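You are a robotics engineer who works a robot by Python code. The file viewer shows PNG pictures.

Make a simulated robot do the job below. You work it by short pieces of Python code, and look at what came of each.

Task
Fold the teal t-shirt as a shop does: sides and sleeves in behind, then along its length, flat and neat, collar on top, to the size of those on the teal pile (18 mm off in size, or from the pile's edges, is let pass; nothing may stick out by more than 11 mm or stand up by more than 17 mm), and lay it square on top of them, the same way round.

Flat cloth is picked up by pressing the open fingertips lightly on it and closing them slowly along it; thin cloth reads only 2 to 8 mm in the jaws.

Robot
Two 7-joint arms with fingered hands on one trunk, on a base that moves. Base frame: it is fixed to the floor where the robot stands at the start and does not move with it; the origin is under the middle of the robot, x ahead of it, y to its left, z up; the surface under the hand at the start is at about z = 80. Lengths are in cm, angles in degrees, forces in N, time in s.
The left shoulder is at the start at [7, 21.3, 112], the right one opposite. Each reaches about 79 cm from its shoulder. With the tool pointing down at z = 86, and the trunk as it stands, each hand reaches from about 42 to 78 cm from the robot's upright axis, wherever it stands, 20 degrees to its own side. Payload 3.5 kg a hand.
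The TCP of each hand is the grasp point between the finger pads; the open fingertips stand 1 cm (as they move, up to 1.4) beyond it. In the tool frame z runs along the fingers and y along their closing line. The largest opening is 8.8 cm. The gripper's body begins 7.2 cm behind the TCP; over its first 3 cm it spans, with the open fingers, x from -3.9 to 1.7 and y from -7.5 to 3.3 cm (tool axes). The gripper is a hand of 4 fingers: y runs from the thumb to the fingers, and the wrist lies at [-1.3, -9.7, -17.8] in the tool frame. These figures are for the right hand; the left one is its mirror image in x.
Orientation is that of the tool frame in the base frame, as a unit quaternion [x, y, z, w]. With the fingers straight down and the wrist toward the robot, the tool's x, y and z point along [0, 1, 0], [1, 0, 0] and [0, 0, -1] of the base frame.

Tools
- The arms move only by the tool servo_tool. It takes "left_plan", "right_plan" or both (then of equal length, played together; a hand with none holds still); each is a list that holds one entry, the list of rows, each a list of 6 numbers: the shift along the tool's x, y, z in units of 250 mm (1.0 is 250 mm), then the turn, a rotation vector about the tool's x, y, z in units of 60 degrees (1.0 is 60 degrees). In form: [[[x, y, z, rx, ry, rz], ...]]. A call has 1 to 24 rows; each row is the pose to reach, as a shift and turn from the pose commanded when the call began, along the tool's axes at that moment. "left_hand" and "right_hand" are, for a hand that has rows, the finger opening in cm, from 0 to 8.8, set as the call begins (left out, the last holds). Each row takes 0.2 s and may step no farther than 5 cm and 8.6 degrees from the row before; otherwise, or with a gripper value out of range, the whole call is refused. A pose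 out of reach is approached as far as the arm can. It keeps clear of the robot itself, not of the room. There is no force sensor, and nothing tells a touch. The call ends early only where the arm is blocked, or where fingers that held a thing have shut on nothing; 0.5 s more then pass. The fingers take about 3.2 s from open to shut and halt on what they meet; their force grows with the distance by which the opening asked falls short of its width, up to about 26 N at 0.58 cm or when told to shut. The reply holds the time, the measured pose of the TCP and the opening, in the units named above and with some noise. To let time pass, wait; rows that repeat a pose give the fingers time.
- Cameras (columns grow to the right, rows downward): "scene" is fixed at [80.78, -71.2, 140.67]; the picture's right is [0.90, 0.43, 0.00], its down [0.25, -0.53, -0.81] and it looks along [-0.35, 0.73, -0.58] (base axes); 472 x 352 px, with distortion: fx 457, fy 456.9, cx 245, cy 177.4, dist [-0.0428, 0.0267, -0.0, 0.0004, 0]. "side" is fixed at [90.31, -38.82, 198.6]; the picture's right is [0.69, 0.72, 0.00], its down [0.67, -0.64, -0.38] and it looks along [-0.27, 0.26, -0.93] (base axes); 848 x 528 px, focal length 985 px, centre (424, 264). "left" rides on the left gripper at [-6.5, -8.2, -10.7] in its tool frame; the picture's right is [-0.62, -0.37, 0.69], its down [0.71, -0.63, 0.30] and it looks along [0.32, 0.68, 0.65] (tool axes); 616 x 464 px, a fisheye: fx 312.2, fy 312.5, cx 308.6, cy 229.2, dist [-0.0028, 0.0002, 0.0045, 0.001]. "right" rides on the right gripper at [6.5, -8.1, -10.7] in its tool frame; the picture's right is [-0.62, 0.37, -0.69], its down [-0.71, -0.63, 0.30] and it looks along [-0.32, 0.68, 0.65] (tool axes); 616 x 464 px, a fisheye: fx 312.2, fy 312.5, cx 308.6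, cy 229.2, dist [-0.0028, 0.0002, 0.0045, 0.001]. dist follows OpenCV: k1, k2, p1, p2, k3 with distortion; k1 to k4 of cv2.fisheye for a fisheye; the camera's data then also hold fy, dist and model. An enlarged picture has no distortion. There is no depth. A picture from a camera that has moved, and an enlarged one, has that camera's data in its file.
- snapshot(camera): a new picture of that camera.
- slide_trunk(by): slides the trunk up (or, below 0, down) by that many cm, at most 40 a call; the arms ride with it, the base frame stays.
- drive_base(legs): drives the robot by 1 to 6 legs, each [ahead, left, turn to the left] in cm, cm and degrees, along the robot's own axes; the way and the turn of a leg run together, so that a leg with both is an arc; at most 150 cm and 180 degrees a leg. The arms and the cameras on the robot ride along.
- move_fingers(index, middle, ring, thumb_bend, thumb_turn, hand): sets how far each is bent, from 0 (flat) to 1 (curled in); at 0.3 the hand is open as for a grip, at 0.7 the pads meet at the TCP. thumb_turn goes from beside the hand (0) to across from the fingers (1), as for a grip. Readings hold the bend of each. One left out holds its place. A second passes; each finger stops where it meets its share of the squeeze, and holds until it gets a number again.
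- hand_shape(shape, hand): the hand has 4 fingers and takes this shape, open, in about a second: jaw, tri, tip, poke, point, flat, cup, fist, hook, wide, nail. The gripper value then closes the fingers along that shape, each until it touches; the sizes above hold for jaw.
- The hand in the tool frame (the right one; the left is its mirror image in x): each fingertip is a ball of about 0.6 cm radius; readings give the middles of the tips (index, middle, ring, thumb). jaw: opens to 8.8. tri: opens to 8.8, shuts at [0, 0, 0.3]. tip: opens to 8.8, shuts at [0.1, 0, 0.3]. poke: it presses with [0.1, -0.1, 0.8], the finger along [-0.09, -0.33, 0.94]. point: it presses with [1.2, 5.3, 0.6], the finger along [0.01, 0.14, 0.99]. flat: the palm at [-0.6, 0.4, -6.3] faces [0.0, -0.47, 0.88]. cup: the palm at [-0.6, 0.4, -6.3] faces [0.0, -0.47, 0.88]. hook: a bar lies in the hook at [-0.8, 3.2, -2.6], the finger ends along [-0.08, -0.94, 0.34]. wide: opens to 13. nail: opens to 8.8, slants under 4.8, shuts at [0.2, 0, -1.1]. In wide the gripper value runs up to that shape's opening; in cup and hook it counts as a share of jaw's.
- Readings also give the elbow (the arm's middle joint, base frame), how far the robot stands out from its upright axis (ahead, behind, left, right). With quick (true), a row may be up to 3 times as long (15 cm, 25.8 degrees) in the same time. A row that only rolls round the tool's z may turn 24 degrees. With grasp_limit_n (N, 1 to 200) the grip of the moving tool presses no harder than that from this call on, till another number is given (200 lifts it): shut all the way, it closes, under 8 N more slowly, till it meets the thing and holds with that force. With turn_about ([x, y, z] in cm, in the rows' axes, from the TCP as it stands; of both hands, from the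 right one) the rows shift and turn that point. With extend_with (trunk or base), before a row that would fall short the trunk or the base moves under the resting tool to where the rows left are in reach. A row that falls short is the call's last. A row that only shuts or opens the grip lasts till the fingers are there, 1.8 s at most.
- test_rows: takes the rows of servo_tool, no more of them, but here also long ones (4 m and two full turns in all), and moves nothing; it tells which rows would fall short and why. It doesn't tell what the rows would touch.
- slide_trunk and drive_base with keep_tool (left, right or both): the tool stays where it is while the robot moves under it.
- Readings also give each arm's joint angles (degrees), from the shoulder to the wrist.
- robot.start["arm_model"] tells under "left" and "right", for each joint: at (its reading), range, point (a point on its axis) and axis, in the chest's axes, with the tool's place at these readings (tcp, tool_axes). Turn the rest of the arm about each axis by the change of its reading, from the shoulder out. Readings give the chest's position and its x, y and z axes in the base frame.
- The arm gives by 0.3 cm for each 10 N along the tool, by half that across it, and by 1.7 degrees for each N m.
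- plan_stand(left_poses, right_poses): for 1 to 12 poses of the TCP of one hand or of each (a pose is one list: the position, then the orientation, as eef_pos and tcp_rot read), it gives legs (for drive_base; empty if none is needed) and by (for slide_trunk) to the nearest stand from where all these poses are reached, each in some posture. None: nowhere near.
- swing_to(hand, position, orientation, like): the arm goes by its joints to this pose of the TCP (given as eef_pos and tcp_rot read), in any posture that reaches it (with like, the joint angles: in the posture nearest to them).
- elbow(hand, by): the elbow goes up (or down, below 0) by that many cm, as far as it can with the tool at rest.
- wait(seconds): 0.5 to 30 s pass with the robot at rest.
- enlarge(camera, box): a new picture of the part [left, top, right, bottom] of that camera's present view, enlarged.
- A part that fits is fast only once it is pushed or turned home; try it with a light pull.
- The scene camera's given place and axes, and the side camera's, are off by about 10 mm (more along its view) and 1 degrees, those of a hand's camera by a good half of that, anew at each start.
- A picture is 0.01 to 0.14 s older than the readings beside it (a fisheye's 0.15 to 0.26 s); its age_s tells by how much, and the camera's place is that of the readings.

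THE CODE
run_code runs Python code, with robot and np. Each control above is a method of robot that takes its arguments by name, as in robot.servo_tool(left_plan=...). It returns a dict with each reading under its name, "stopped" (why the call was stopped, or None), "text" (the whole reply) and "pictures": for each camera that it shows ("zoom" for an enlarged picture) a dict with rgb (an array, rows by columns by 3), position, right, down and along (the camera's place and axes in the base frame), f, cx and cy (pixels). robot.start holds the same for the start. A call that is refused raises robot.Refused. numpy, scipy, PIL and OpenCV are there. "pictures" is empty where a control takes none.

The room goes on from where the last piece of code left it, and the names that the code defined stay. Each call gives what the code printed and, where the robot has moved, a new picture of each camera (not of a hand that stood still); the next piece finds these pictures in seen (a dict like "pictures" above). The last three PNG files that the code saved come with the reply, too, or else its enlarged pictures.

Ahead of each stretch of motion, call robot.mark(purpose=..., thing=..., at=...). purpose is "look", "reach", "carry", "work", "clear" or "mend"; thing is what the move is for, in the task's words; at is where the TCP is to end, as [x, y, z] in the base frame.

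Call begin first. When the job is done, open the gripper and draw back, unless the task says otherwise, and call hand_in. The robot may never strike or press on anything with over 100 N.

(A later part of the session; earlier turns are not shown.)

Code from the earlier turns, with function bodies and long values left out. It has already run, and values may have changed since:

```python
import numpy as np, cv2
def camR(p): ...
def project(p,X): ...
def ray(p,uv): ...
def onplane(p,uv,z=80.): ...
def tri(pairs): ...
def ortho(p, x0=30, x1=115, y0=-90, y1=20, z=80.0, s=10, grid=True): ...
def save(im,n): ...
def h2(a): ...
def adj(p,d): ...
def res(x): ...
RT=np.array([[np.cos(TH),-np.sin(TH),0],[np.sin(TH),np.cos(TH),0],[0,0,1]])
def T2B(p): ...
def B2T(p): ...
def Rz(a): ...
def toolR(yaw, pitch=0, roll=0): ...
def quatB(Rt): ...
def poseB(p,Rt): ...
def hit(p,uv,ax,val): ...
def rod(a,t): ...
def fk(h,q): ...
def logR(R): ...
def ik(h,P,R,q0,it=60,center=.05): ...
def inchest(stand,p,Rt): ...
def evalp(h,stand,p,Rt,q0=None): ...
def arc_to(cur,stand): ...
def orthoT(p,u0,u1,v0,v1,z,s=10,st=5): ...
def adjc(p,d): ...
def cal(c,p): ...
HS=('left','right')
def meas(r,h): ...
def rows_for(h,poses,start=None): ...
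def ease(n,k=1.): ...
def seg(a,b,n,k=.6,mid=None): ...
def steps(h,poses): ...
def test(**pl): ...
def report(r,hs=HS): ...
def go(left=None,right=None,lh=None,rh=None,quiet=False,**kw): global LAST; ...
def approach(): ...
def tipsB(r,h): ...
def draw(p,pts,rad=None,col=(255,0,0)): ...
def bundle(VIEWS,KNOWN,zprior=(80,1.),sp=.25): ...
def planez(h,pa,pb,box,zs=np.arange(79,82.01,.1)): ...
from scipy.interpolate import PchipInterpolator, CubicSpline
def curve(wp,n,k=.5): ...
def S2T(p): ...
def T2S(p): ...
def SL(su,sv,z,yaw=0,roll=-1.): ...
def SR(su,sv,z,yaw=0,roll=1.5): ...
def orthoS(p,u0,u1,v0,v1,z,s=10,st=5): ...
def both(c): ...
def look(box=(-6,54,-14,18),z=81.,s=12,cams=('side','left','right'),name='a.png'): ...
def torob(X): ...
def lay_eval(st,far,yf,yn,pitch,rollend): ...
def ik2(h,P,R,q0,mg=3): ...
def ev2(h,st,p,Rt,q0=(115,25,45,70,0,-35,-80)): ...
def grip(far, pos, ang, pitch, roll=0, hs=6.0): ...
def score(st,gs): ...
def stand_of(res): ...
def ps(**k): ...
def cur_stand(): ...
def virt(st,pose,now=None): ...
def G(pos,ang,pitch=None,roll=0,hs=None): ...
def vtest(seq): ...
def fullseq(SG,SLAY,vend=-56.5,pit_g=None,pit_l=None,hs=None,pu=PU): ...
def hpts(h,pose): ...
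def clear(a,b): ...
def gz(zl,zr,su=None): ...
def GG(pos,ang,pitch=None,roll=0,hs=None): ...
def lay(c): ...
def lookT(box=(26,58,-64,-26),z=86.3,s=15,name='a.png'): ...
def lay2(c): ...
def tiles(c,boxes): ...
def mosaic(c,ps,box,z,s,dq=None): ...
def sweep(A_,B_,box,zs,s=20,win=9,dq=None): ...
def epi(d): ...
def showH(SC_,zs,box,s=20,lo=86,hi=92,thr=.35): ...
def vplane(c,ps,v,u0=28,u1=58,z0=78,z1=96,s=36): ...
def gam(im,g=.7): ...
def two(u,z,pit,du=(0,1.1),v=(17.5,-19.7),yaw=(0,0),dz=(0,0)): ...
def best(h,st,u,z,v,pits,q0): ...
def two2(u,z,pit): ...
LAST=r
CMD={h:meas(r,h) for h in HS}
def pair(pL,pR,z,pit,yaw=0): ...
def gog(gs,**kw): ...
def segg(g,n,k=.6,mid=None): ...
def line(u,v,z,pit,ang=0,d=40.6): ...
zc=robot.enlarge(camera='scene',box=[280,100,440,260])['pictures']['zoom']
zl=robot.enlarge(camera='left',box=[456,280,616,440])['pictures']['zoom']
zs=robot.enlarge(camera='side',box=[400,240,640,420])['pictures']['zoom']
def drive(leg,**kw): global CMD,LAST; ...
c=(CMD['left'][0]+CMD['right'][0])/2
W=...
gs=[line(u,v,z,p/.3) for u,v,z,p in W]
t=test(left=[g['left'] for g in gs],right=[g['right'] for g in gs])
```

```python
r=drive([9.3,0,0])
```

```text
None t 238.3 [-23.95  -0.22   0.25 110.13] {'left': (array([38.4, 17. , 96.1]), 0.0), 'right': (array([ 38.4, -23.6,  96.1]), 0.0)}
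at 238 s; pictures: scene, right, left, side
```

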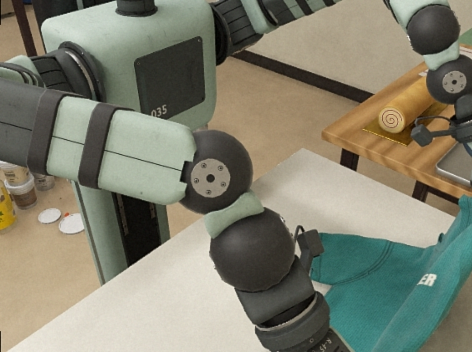

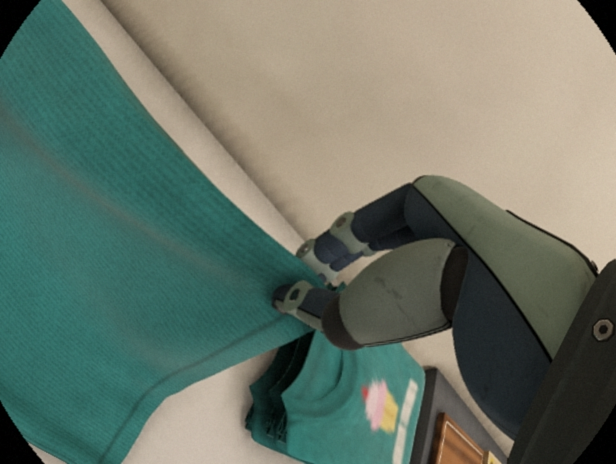

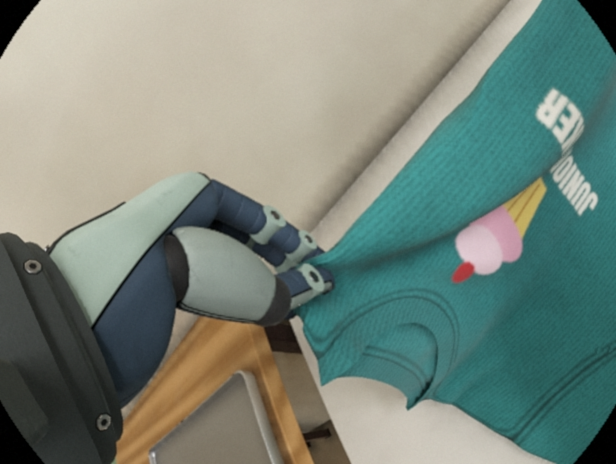

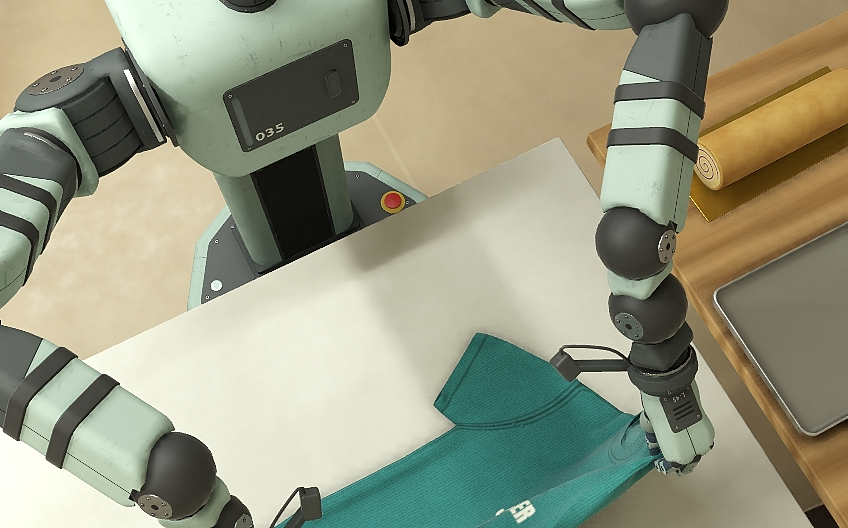

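```python
W=curve([(38.4,96.1,3*.3),(44.3,89,6*.3),(49,84.7,12*.3),(51.3,82.5,14*.3)],14,.5)
gs=[line(u,-3.3,z,p/.3) for u,z,p in W]
t=test(left=[g['left'] for g in gs],right=[g['right'] for g in gs])
if 'every row' in t['text']: r=gog(gs)
```

```text
every row is in reach
left fingertips at the last pose, as now bent (base frame): [[105.3, -13.2, 82.5], [105.2, -11.9, 82.5], [105.2, -10.2, 82.6], [104.4, -12.5, 82.5]]
right fingertips at the last pose, as now bent (base frame): [[93.7, -50.9, 82.3], [93.3, -51.9, 82.3], [92.2, -53.4, 82.5], [92.4, -51.0, 82.2]]
t 243.3 chest z 110.14
left p [51.25 16.97 82.65] err [-0.05 -0.03  0.15] rot err [-0.1 -0.4 -0.2] gap 0.0 bend [0.65, 0.7, 0.72, 0.74, 1.0] 
   tips [[-0.63, 0.89, 0.37], [0.58, 0.5, 0.35], [2.25, 0.0, 0.05], [-0.12, -0.15, 0.13]] q [95.7, 10.4, 42.4, 45.9, 21.7, 4.7, -36.6]
right p [ 51.2  -23.66  82.53] err [-0.1  -0.06  0.03] rot err [ 0.1 -0.   0.1] gap 0.0 bend [0.69, 0.69, 0.72, 0.68, 1.0] 
   tips [[0.43, 0.54, 0.35], [-0.5, 0.58, 0.39], [-2.36, -0.07, 0.1], [0.14, -0.72, 0.17]] q [95.1, 19.5, 45.6, 47.3, 19.1, 3.2, -44.4]
at 243 s; pictures: scene, right, left, side
```

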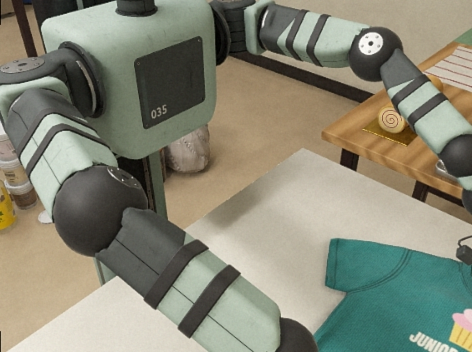

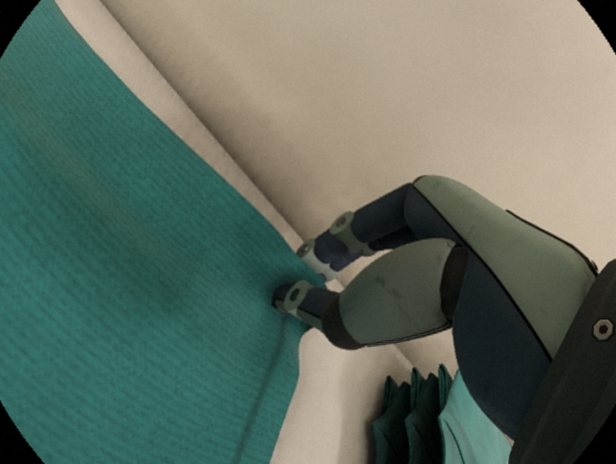

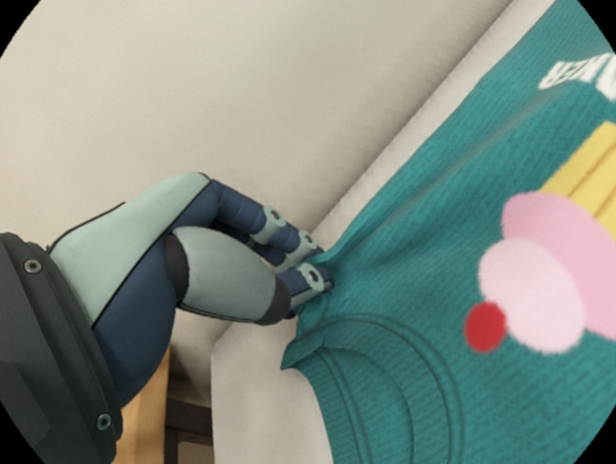

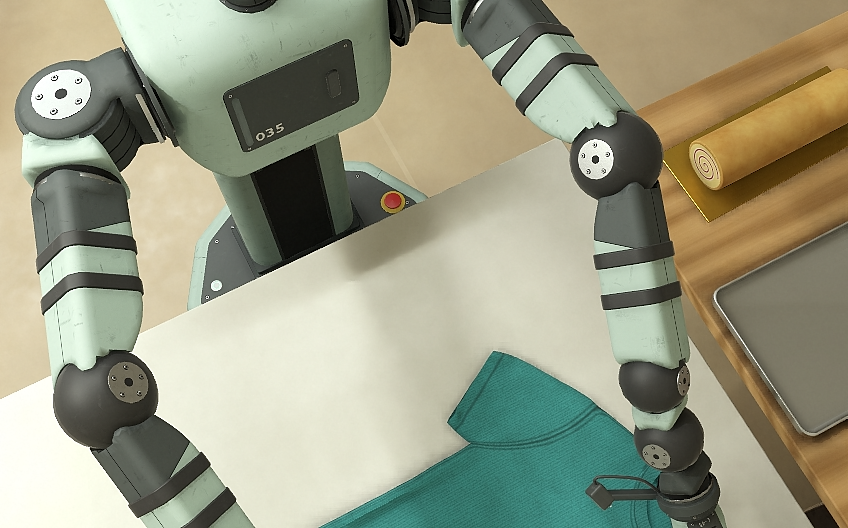

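```python
robot.mark(purpose='clear',thing='teal t-shirt',at=[float(x) for x in T2B(line(35,-3.3,96,6)['right'][0])])
r=gog(segg(line(52.1,-3.3,83.1,14),4),lh=3.2,rh=3.2,quiet=True)
g=line(35,-3.3,97,6)
gs=segg(g,12,mid={h:CMD[h][0]+[0,0,14] for h in HS})
r=gog(gs[:3],quiet=True)
r=gog(gs[3:],lh=4.6,rh=4.6)
P={c:robot.snapshot(camera=c)['pictures'][c] for c in ['side','left','right']}
save(np.vstack([orthoT(cal(c,P[c]),14,58,-36,28,80.8,10) for c in ['side','left','right']]),'a.png')
```

```text
t 249.9 chest z 110.16
left p [34.86 16.92 97.14] err [-0.14 -0.08  0.14] rot err [-0.1 -0.1  0. ] gap 4.51 bend [0.49, 0.49, 0.49, 0.5, 1.0] 
   tips [[-0.46, 2.95, 0.31], [0.83, 2.92, 0.3], [2.26, 2.92, -0.06], [0.0, -2.87, 0.18]] q [130.5, 30.1, 49.9, 100.9, 49.1, 9.5, -22.0]
right p [ 34.79 -23.62  97.12] err [-0.21 -0.02  0.12] rot err [ 0.1 -0.2 -0. ] gap 4.49 bend [0.49, 0.49, 0.49, 0.51, 1.0] 
   tips [[0.5, 2.99, 0.4], [-1.02, 2.9, 0.39], [-2.34, 3.09, -0.05], [-0.05, -3.02, 0.24]] q [131.6, 41.3, 48.5, 101.7, 48.2, 9.4, -32.4]
at 250 s; pictures: scene, right, left, side, a.png
```

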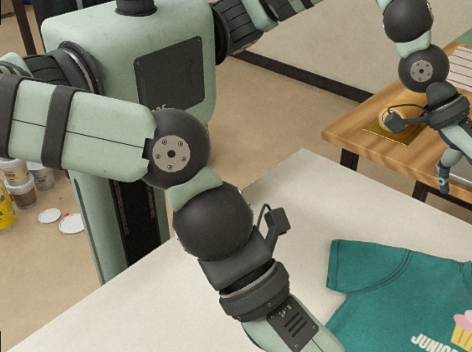

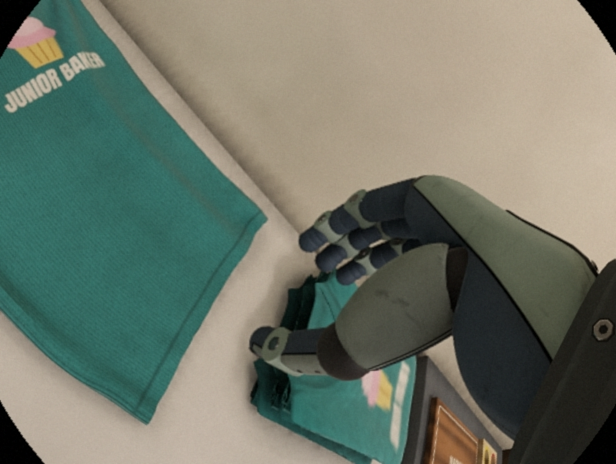

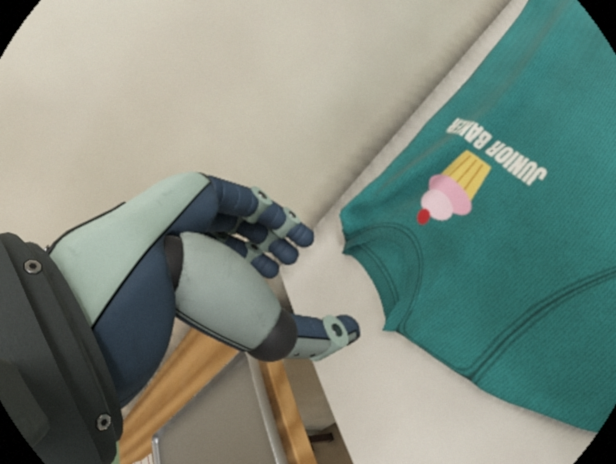

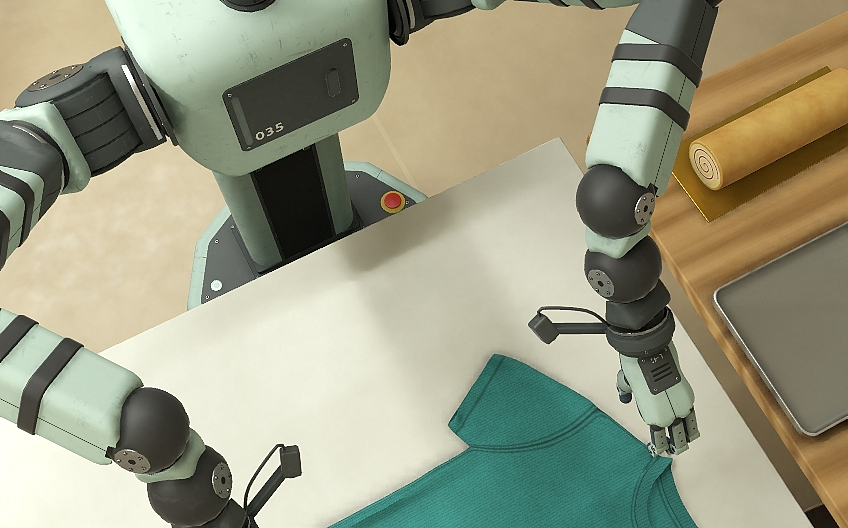

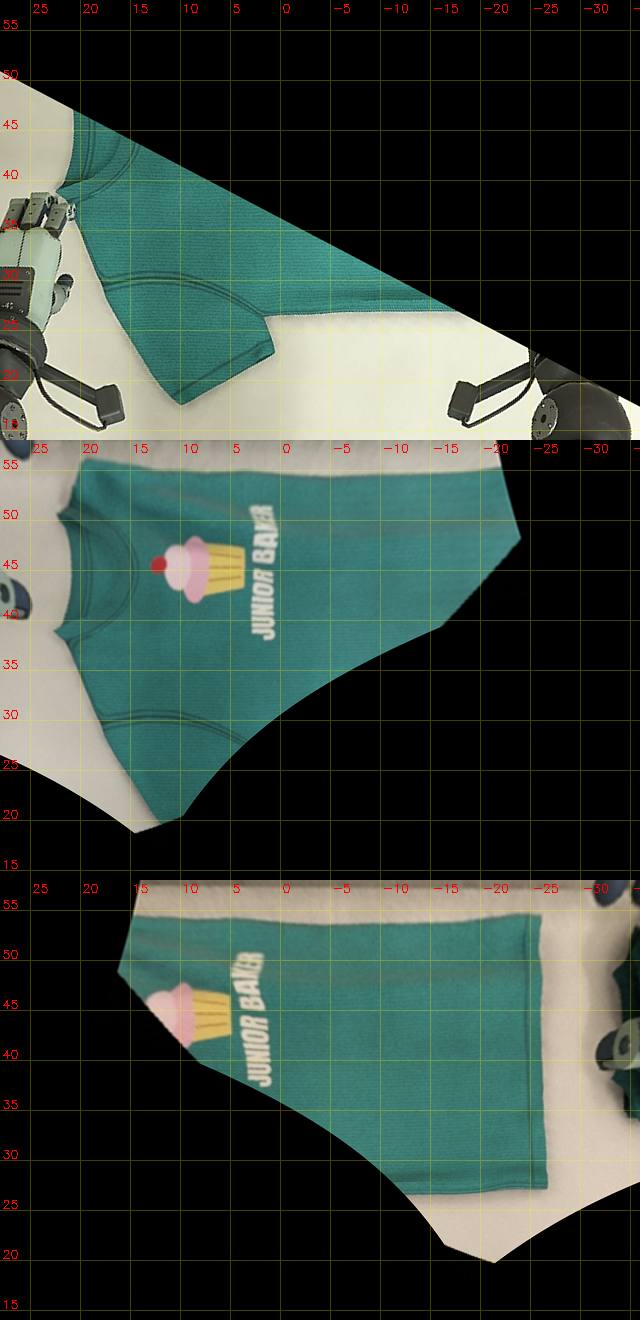

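```python
zl=robot.enlarge(camera='left',box=[330,60,570,300])['pictures']['zoom']
zr=robot.enlarge(camera='right',box=[0,0,280,280])['pictures']['zoom']
zr2=robot.enlarge(camera='right',box=[120,180,300,440])['pictures']['zoom']
save(gam(zl['rgb']),'a.png'); save(gam(zr['rgb']),'b.png'); save(gam(zr2['rgb']),'c.png')
```

```text
at 250 s; pictures: a.png, b.png, c.png
```

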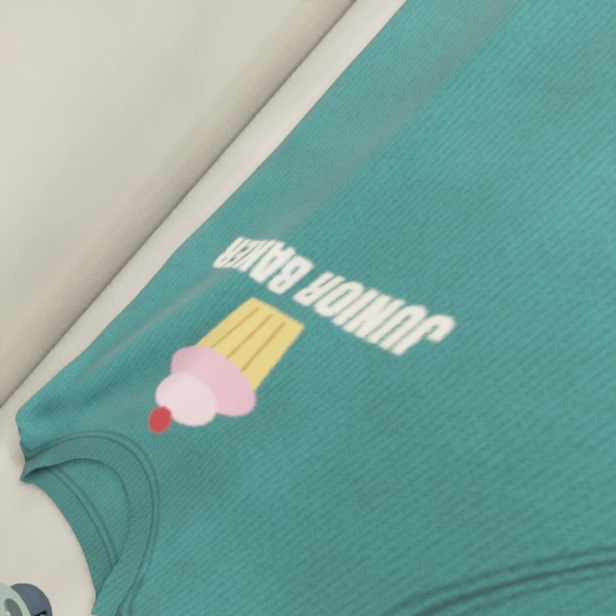

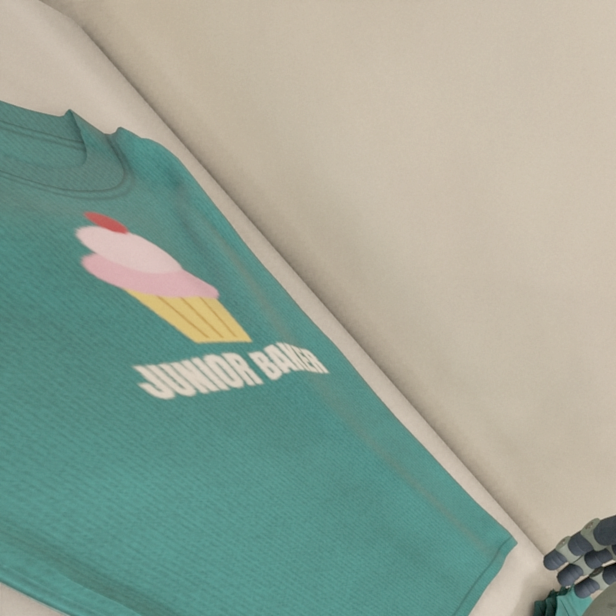

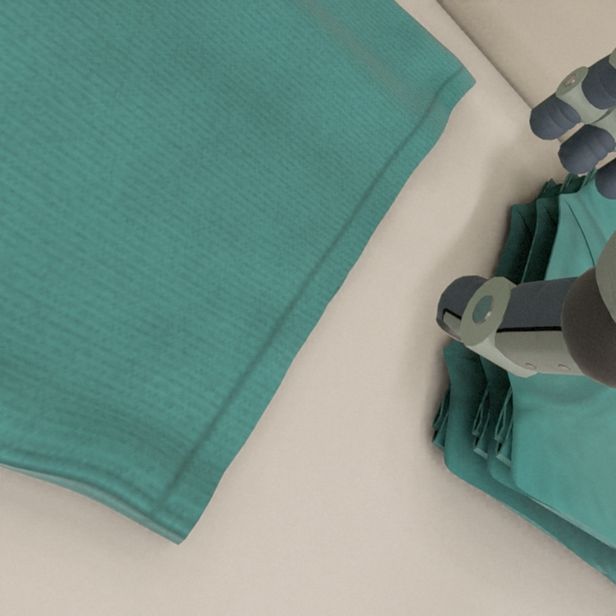

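```python
ql,qr=cal('left',zl),cal('right',zr)
for nm,a,b in (('cherry',(160,419),(105,222)),('cup base near',(304,326),(190,341)),('cup base far',(252,298),(250,341)),('J low',(450,318),(152,398)),('R low',(228,238),(327,374)),('A low',(281,241),(281,375)),('neck far',(22,479),(71,110))):
    X,e=tri([(ql,a),(qr,b)]); print(nm,B2T(X).round(1),np.round(e,1))
q=cal('right',zr2)
for nm,a in (('hem near',(180,543)),('hem far',(475,82))): print(nm,[B2T(onplane(q,a,z)[0]).round(1) for z in (80.5,81.2)])
```

```text
cherry [43.9 12.  82.5] [3.4 2.9]
cup base near [41.9  4.  82.1] [7.3 5.1]
cup base far [45.6  4.  82.1] [4.5 2.9]
J low [37.5  0.8 81.3] [14.9  9.9]
R low [50.5  1.4 81.3] [9.1 5.4]
A low [45.8  1.  82.5] [17.  10.1]
neck far [49.3 21.7 81.7] [0.8 0.8]
hem near [array([ 27.1, -26.9,  80.5]), array([ 27.1, -26.6,  81.2])]
hem far [array([ 54.7, -26.3,  80.5]), array([ 53.9, -26.1,  81.2])]
at 250 s; pictures: none, as the robot has not moved
```

```python
pL=(34.7,16.7); pR=(34.7,-23.7)
g=pair(pL,pR,84.3,1,0)
robot.mark(purpose='reach',thing='teal t-shirt',at=[float(x) for x in T2B([*pR,81.3])])
r=gog(segg(g,8),quiet=True)
def chk(specs,z=80.8,s=16,name='a.png'):
    global P
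    P={c:robot.snapshot(camera=c)['pictures'][c] for c in set(c for c,_ in specs)}
    ims=[]
    for c,box in specs:
        im=orthoT(cal(c,P[c]),*box,z,s)
        for h in HS:
            for t in B2T(tipsB(LAST,h)): cv2.circle(im,(int((box[3]-t[1])*s),int((box[1]-t[0])*s)),int(.6*s),(255,0,255),1)
        ims.append(im)
    save(np.hstack(ims),name)
chk((('side',(24,58,0,26)),('left',(24,58,0,26)),('right',(24,58,-30,-4))))
```

```text
at 253 s; pictures: scene, right, left, side, a.png
```

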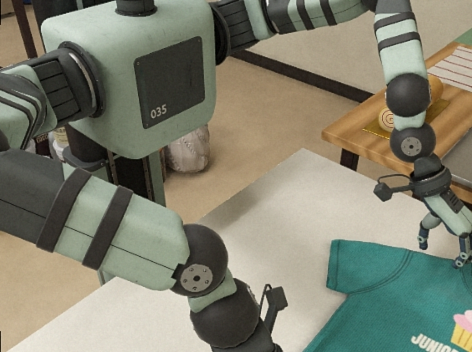

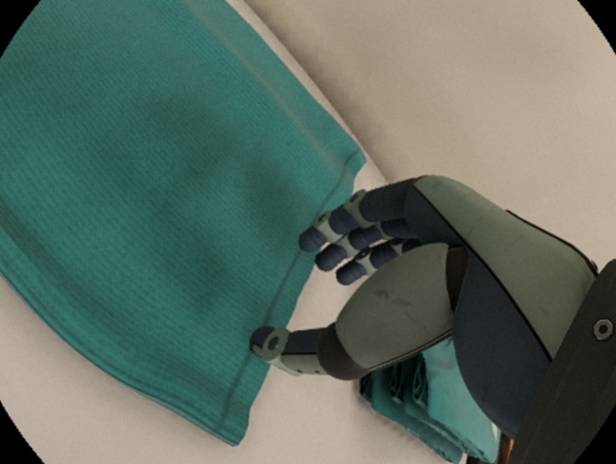

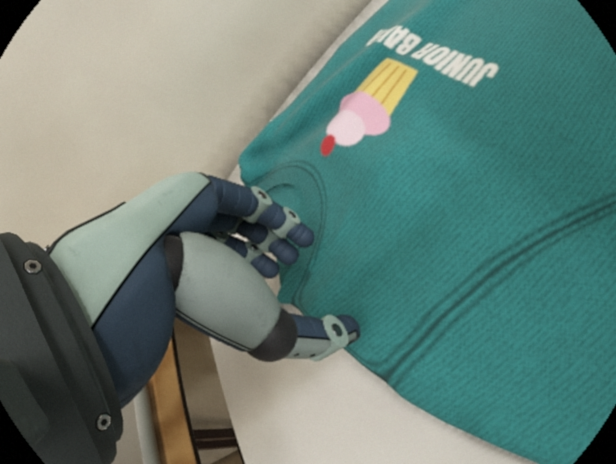

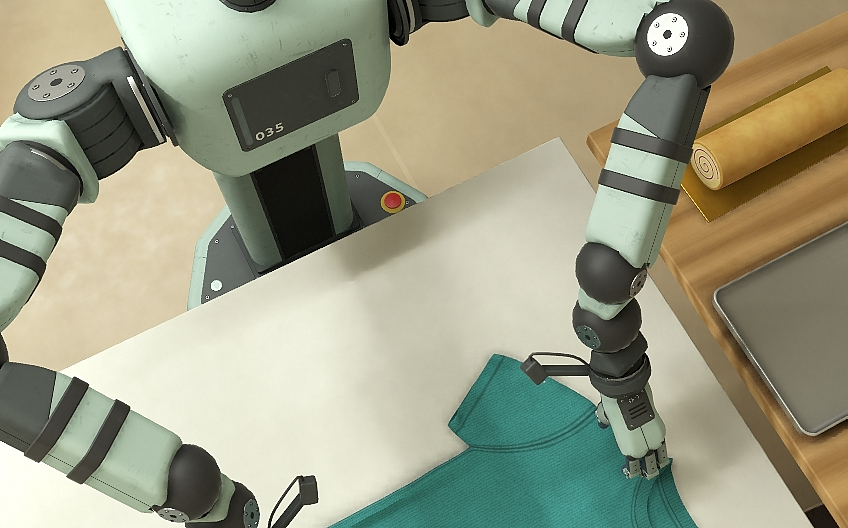

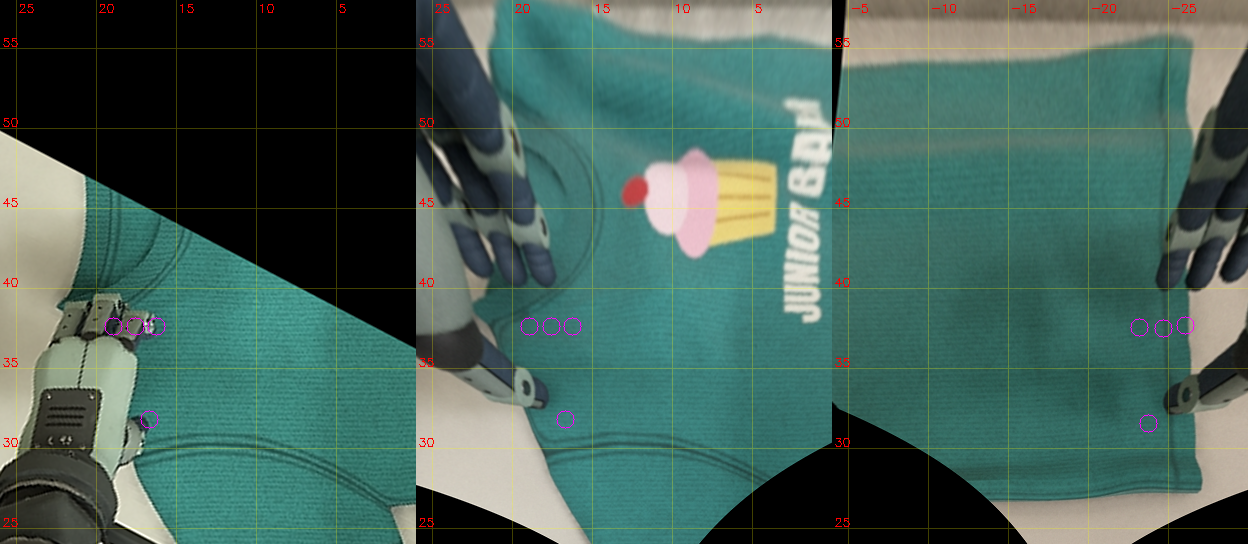

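```python
pL=(34.3,16.6); pR=(34.35,-23.6)
g=pair(pL,pR,81.27,1,0)
r=gog(segg(g,5))
r=gog([g]*4,lh=2.4,rh=2.4,quiet=True)
r=gog([g]*6,lh=0,rh=0)
```

```text
t 254.1 chest z 110.07
left p [34.25 16.55 81.39] err [-0.05 -0.05  0.12] rot err [-0.  -0.4 -0. ] gap 4.51 bend [0.49, 0.49, 0.49, 0.5, 1.0] 
   tips [[-0.46, 2.95, 0.31], [0.83, 2.92, 0.3], [2.26, 2.92, -0.06], [0.0, -2.87, 0.18]] q [111.3, 26.3, 44.2, 96.0, 37.3, 20.1, -23.8]
right p [ 34.28 -23.55  81.55] err [-0.07  0.05  0.28] rot err [ 0.1 -0.4 -0. ] gap 4.51 bend [0.49, 0.49, 0.49, 0.5, 1.0] 
   tips [[0.5, 2.99, 0.4], [-1.02, 2.9, 0.39], [-2.34, 3.09, -0.05], [-0.05, -3.02, 0.24]] q [111.4, 38.9, 44.5, 96.8, 34.7, 19.0, -35.9]
t 258.3 chest z 110.06
left p [34.26 16.52 81.43] err [-0.04 -0.08  0.16] rot err [-0.1 -0.3 -0. ] gap 0.0 bend [0.7, 0.7, 0.72, 0.67, 1.0] 
   tips [[-0.49, 0.53, 0.41], [1.23, 0.39, 0.27], [2.46, -0.09, 0.13], [-0.08, -0.87, 0.25]] q [111.3, 26.3, 44.2, 96.0, 37.3, 20.0, -23.9]
right p [ 34.3  -23.55  81.57] err [-0.05  0.05  0.3 ] rot err [ 0.2 -0.4 -0. ] gap 0.0 bend [0.68, 0.72, 0.72, 0.68, 1.0] 
   tips [[0.63, 0.52, 0.37], [-1.0, 0.02, 0.18], [-2.37, -0.16, 0.13], [0.1, -0.62, 0.06]] q [111.4, 38.9, 44.5, 96.8, 34.7, 18.9, -35.9]
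at 258 s; pictures: scene, right, left, side
```

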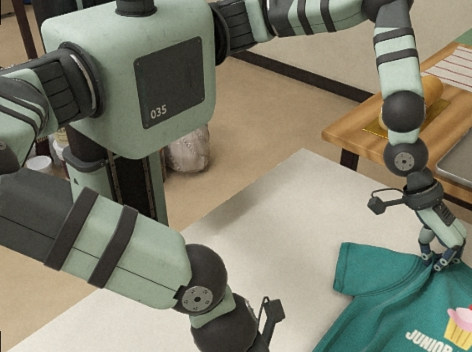

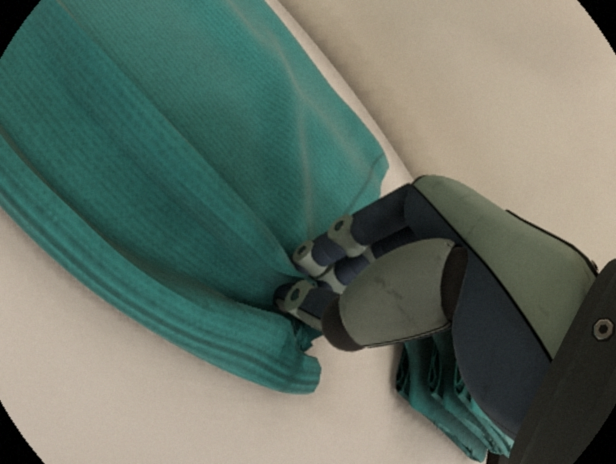

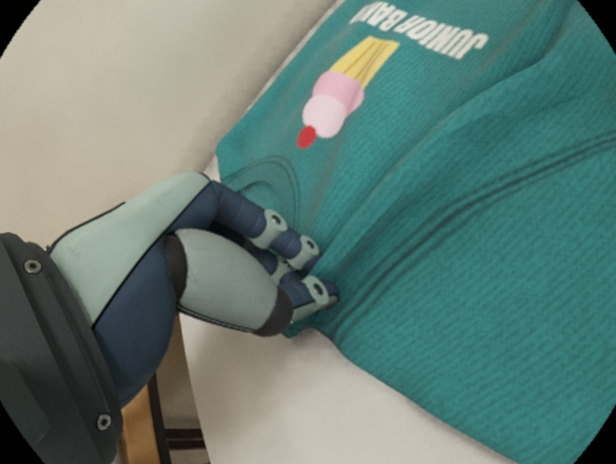

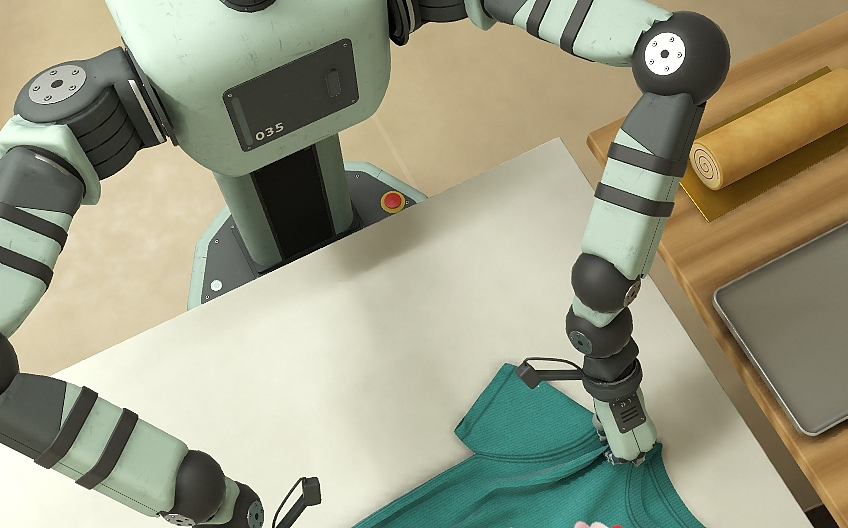

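```python
W=curve([(34.3,81.3,1*.3,40.2),(36.6,86.5,3*.3,40.4),(42,94.2,8*.3,40.5),(47,98,13*.3,40.5),(51,99.4,15*.3,40.5)],16,.6)
gs=[line(u,-3.5,z,p/.3,0,d) for u,z,p,d in W]
t=test(left=[g['left'] for g in gs],right=[g['right'] for g in gs])
if 'every row' in t['text']:
    robot.mark(purpose='work',thing='teal t-shirt',at=[float(x) for x in T2B(line(36.4,-3.5,82.5,0)['right'][0])])
    r=gog(gs)
```

```text
every row is in reach
left fingertips at the last pose, as now bent (base frame): [[104.5, -13.1, 99.3], [104.9, -11.5, 99.4], [104.8, -10.2, 99.4], [103.4, -12.2, 99.1]]
right fingertips at the last pose, as now bent (base frame): [[93.3, -51.0, 99.2], [92.4, -52.4, 99.3], [91.7, -53.5, 99.3], [92.1, -51.0, 99.2]]
t 262.6 chest z 110.12
left p [50.98 16.7  99.55] err [-0.02 -0.05  0.15] rot err [-0.1 -0.3 -0.1] gap 0.0 bend [0.69, 0.7, 0.72, 0.68, 1.0] 
   tips [[-0.48, 0.42, 0.35], [0.97, 0.44, 0.45], [2.27, -0.08, 0.14], [-0.1, -0.86, 0.26]] q [115.4, 12.6, 46.4, 53.2, 34.8, -3.3, -36.9]
right p [ 50.89 -23.72  99.51] err [-0.11  0.03  0.11] rot err [ 0.2 -0.2  0. ] gap 0.0 bend [0.66, 0.71, 0.72, 0.69, 1.0] 
   tips [[0.62, 0.62, 0.5], [-0.86, 0.18, 0.28], [-2.37, -0.16, 0.13], [0.25, -0.52, 0.24]] q [115.3, 22.0, 48.2, 54.7, 33.5, -4.0, -44.8]
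at 263 s; pictures: scene, right, left, side
```

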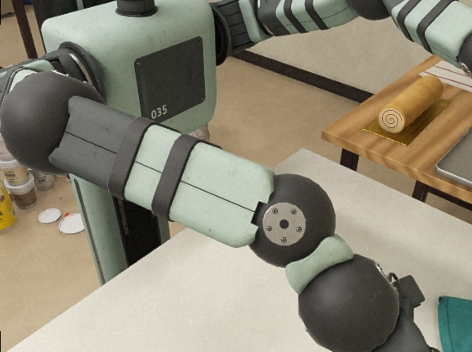

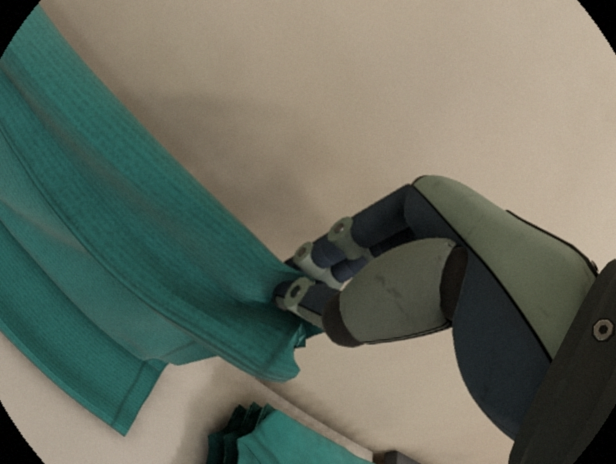

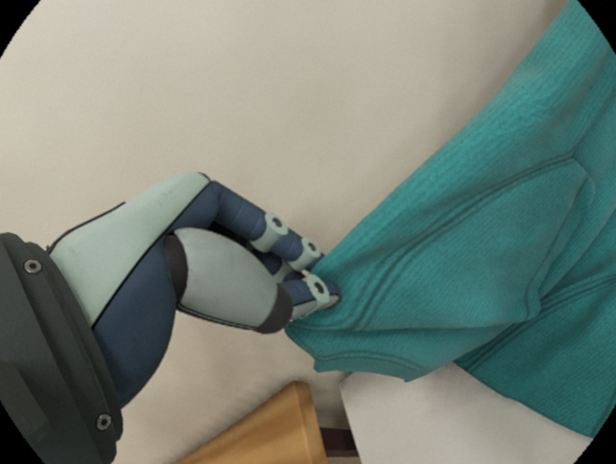

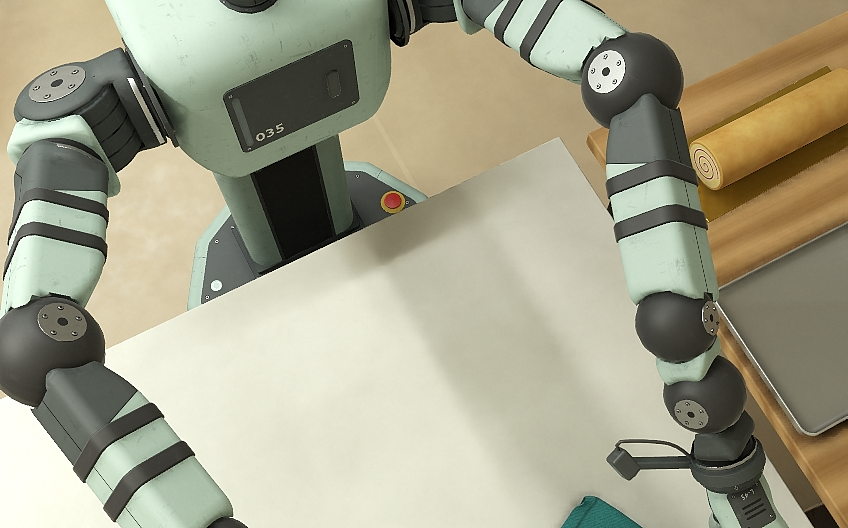

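```python
zl=robot.enlarge(camera='left',box=[440,200,616,420])['pictures']['zoom']
zr=robot.enlarge(camera='right',box=[0,100,320,440])['pictures']['zoom']
save(gam(zl['rgb']),'a.png'); save(gam(zr['rgb']),'b.png')
q=cal('left',seen['left']); print(B2T(q['position']).round(1))
for z in (81.3,82.3,83.3,84.3): print(B2T(onplane(q,(538,318),z)[0]).round(1))
P={c:seen[c] for c in ['side','left','right']}
save(np.vstack([orthoT(cal(c,P[c]),30,58,-32,26,80.9,12) for c in ['side','left','right']]),'c.png')
```

```text
[ 39.7  10.3 107.9]
[49.  10.2 81.3]
[48.7 10.2 82.3]
[48.3 10.2 83.3]
[48.  10.2 84.3]
at 263 s; pictures: a.png, b.png, c.png
```

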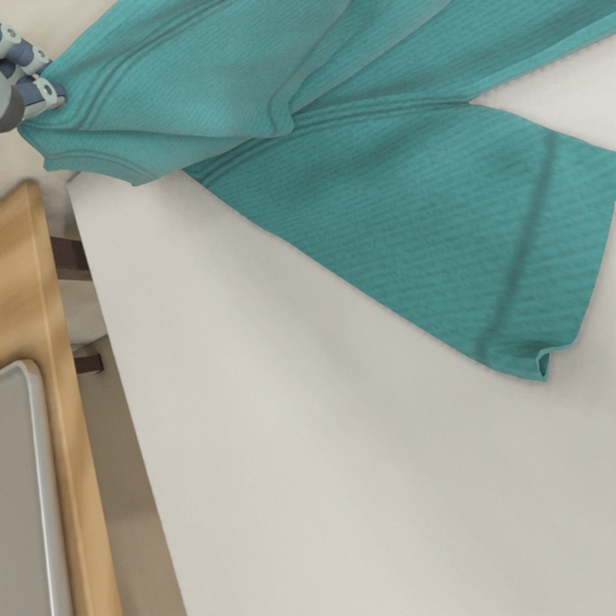

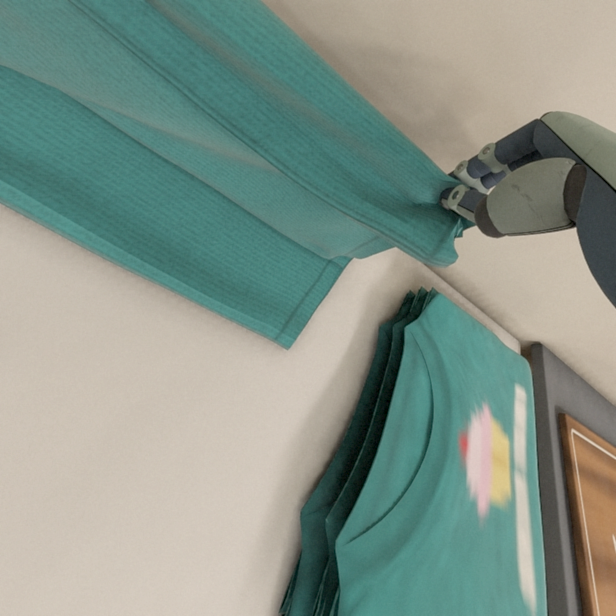

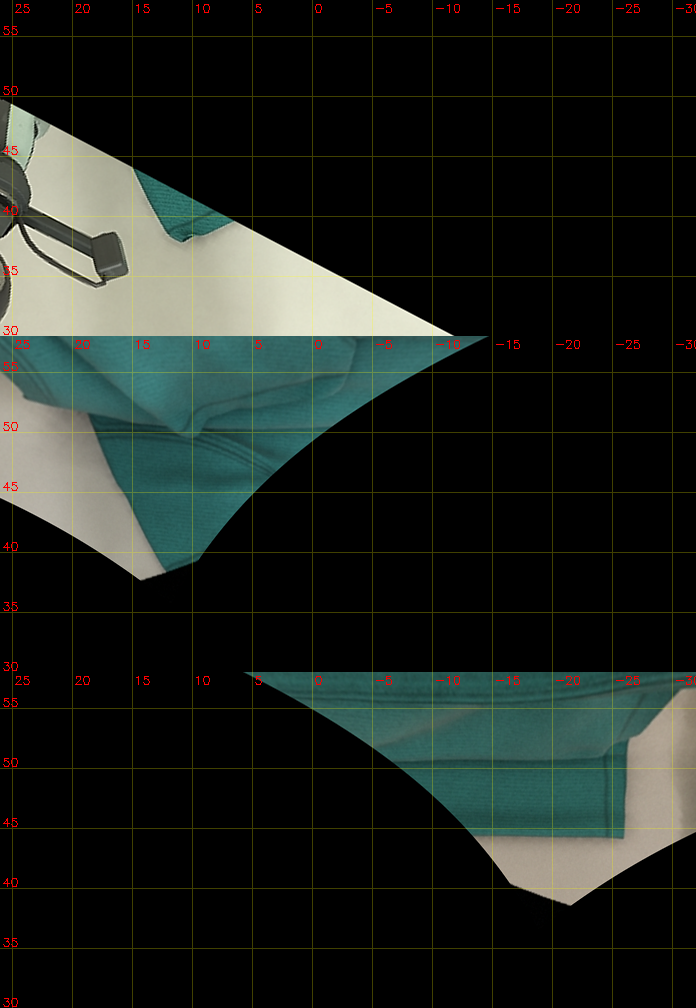

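```python
g=line(52.9,-3.5,99.6,25,0,40.5); gs=segg(g,5)
t=test(left=[g['left'] for g in gs],right=[g['right'] for g in gs])
r=gog(gs)
zl=robot.enlarge(camera='left',box=[440,230,616,450])['pictures']['zoom']
save(gam(zl['rgb']),'a.png')
```

```text
every row is in reach
left fingertips at the last pose, as now bent (base frame): [[106.3, -13.7, 99.6], [106.8, -12.2, 99.6], [106.6, -10.8, 99.6], [105.3, -12.9, 99.1]]
right fingertips at the last pose, as now bent (base frame): [[95.3, -51.5, 99.5], [94.4, -52.8, 99.5], [93.6, -54.1, 99.5], [94.1, -51.5, 99.3]]
t 264.7 chest z 110.12
left p [52.75 16.78 99.74] err [-0.15  0.03  0.14] rot err [-0.3 -0.2 -0.2] gap 0.0 bend [0.69, 0.7, 0.72, 0.68, 1.0] 
   tips [[-0.48, 0.42, 0.35], [0.97, 0.44, 0.45], [2.27, -0.08, 0.14], [-0.1, -0.86, 0.26]] q [114.3, 15.4, 45.6, 58.6, 26.5, 8.9, -36.4]
right p [ 52.8  -23.73  99.65] err [-0.1   0.02  0.05] rot err [-0.1 -0.   0. ] gap 0.0 bend [0.66, 0.71, 0.72, 0.69, 1.0] 
   tips [[0.62, 0.62, 0.5], [-0.86, 0.18, 0.28], [-2.37, -0.16, 0.13], [0.25, -0.52, 0.24]] q [113.7, 24.8, 47.8, 59.5, 24.2, 7.3, -45.1]
at 265 s; pictures: scene, right, left, side, a.png
```

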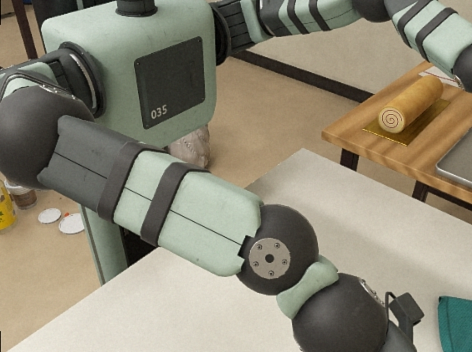

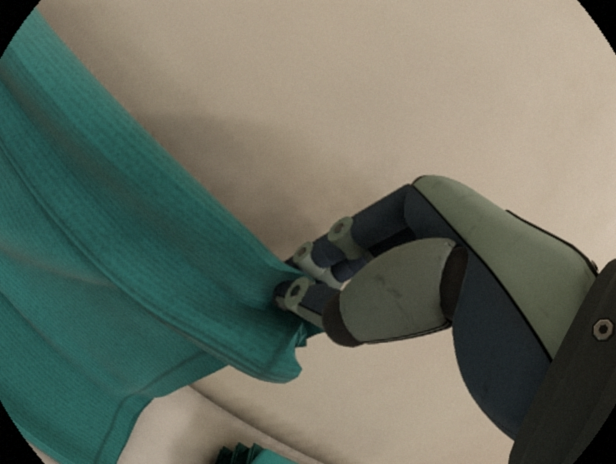

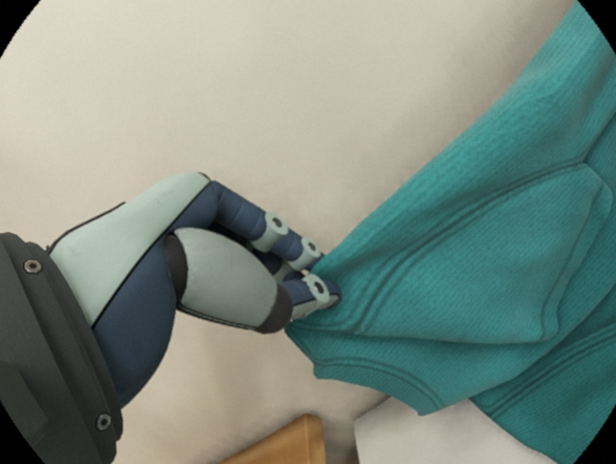

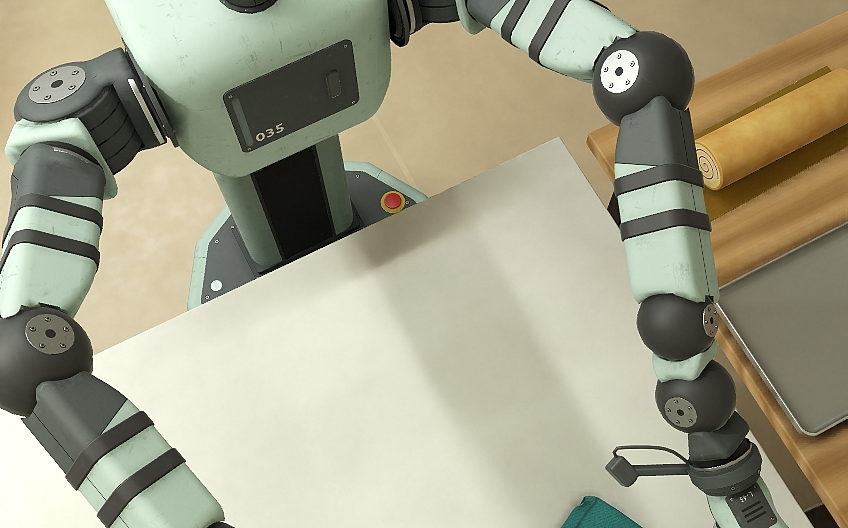

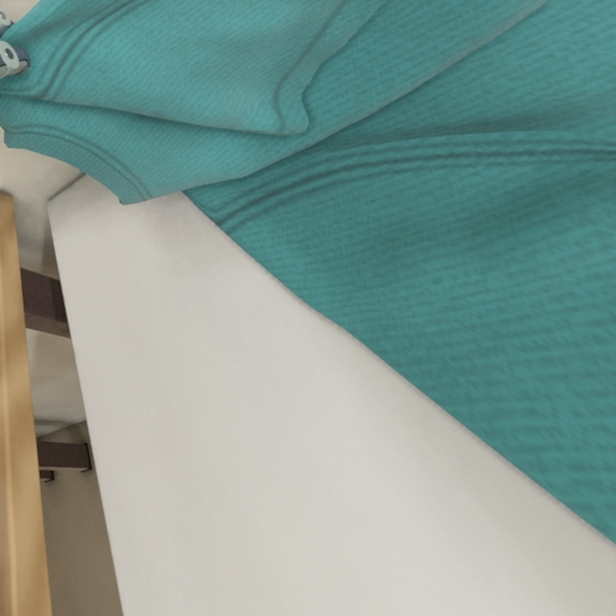

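```python
q=cal('left',seen['left'])
print([B2T(onplane(q,(556,340),z)[0]).round(1) for z in (82.3,83.3,84.3)])
q=cal('right',seen['right']); o=B2T(q['position']); d=RT.T@ray(q,(295,378))[0]
p=meas(LAST,'right')[0]
for t in np.arange(12,20,1.): X=o+d*t; print(t,(X-p).round(1))
zr=robot.enlarge(camera='right',box=[180,250,360,430])['pictures']['zoom']; save(gam(zr['rgb']),'a.png')
```

```text
[array([50.9, 10.2, 82.3]), array([50.5, 10.2, 83.3]), array([50. , 10.2, 84.3])]
12.0 [-4.4 -0.9 -0.3]
13.0 [-3.9 -1.5 -0.8]
14.0 [-3.3 -2.1 -1.4]
15.0 [-2.7 -2.7 -1.9]
16.0 [-2.1 -3.3 -2.5]
17.0 [-1.5 -3.9 -3. ]
18.0 [-0.9 -4.5 -3.6]
19.0 [-0.4 -5.1 -4.1]
at 265 s; pictures: a.png
```

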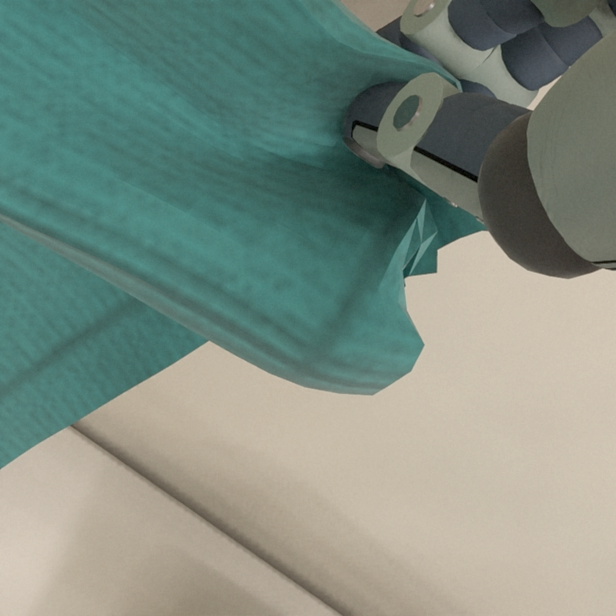

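```python
n=20
tt=np.minimum(ease(n,.5),1)
kt=[0,.14,.36,.56,.76,1]
fL=PchipInterpolator(kt,np.array([(52.9,99.6,25),(52,97.2,24),(47.6,94.6,22),(44,90.8,22),(40.5,86.8,22),(36.5,82.6,22)]))
fR=PchipInterpolator(kt,np.array([(52.9,99.6,25),(52,96.2,27),(48.3,89.5,32),(44.8,84.6,36),(41.3,82.45,36),(36.5,82.3,36)]))
gs=[]
for t in tt:
    a,b=fL(t),fR(t); dv=np.sqrt(40.45**2-(a[0]-b[0])**2-(a[1]-b[1])**2)
    gs.append({'left':(np.array([a[0],-3.5+dv/2,a[1]]),toolR(0,a[2],0)),'right':(np.array([b[0],-3.5-dv/2,b[1]]),toolR(0,b[2],0))})
print(steps('left',[g['left'] for g in gs]),steps('right',[g['right'] for g in gs]))
print('lowest hand part',min((hpts('right',g['right'])[0][:9,2]-hpts('right',g['right'])[1][:9]).min() for g in gs))
t=test(left=[g['left'] for g in gs],right=[g['right'] for g in gs])
if 'every row' in t['text']: r=gog(gs)
```

```text
(np.float64(1.7190457007950402), np.float64(0.6577290560389497)) (np.float64(2.1677488981086457), np.float64(1.6277593020104613))
lowest hand part 83.49452986411711
every row is in reach
left fingertips at the last pose, as now bent (base frame): [[90.6, -9.1, 82.5], [91.1, -7.6, 82.5], [90.9, -6.2, 82.6], [89.6, -8.3, 82.1]]
right fingertips at the last pose, as now bent (base frame): [[79.6, -46.8, 82.3], [78.8, -48.1, 82.2], [77.9, -49.4, 82.2], [78.5, -46.8, 81.9]]
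t 270.4 chest z 110.23
left p [36.49 16.69 82.7 ] err [-0.01 -0.03  0.1 ] rot err [-0.1 -0.  -0.2] gap 0.0 bend [0.69, 0.7, 0.72, 0.68, 1.0] 
   tips [[-0.48, 0.42, 0.35], [0.97, 0.44, 0.45], [2.27, -0.08, 0.14], [-0.1, -0.86, 0.26]] q [109.4, 29.0, 38.6, 103.4, 19.7, 46.6, -30.7]
right p [ 36.4  -23.71  82.38] err [-0.1   0.01  0.08] rot err [-0.   0.1  0. ] gap 0.0 bend [0.66, 0.71, 0.72, 0.7, 1.0] 
   tips [[0.62, 0.62, 0.5], [-0.86, 0.18, 0.28], [-2.37, -0.16, 0.13], [0.25, -0.52, 0.24]] q [103.5, 40.4, 25.3, 104.8, -29.5, 54.6, -68.7]
at 270 s; pictures: scene, right, left, side
```

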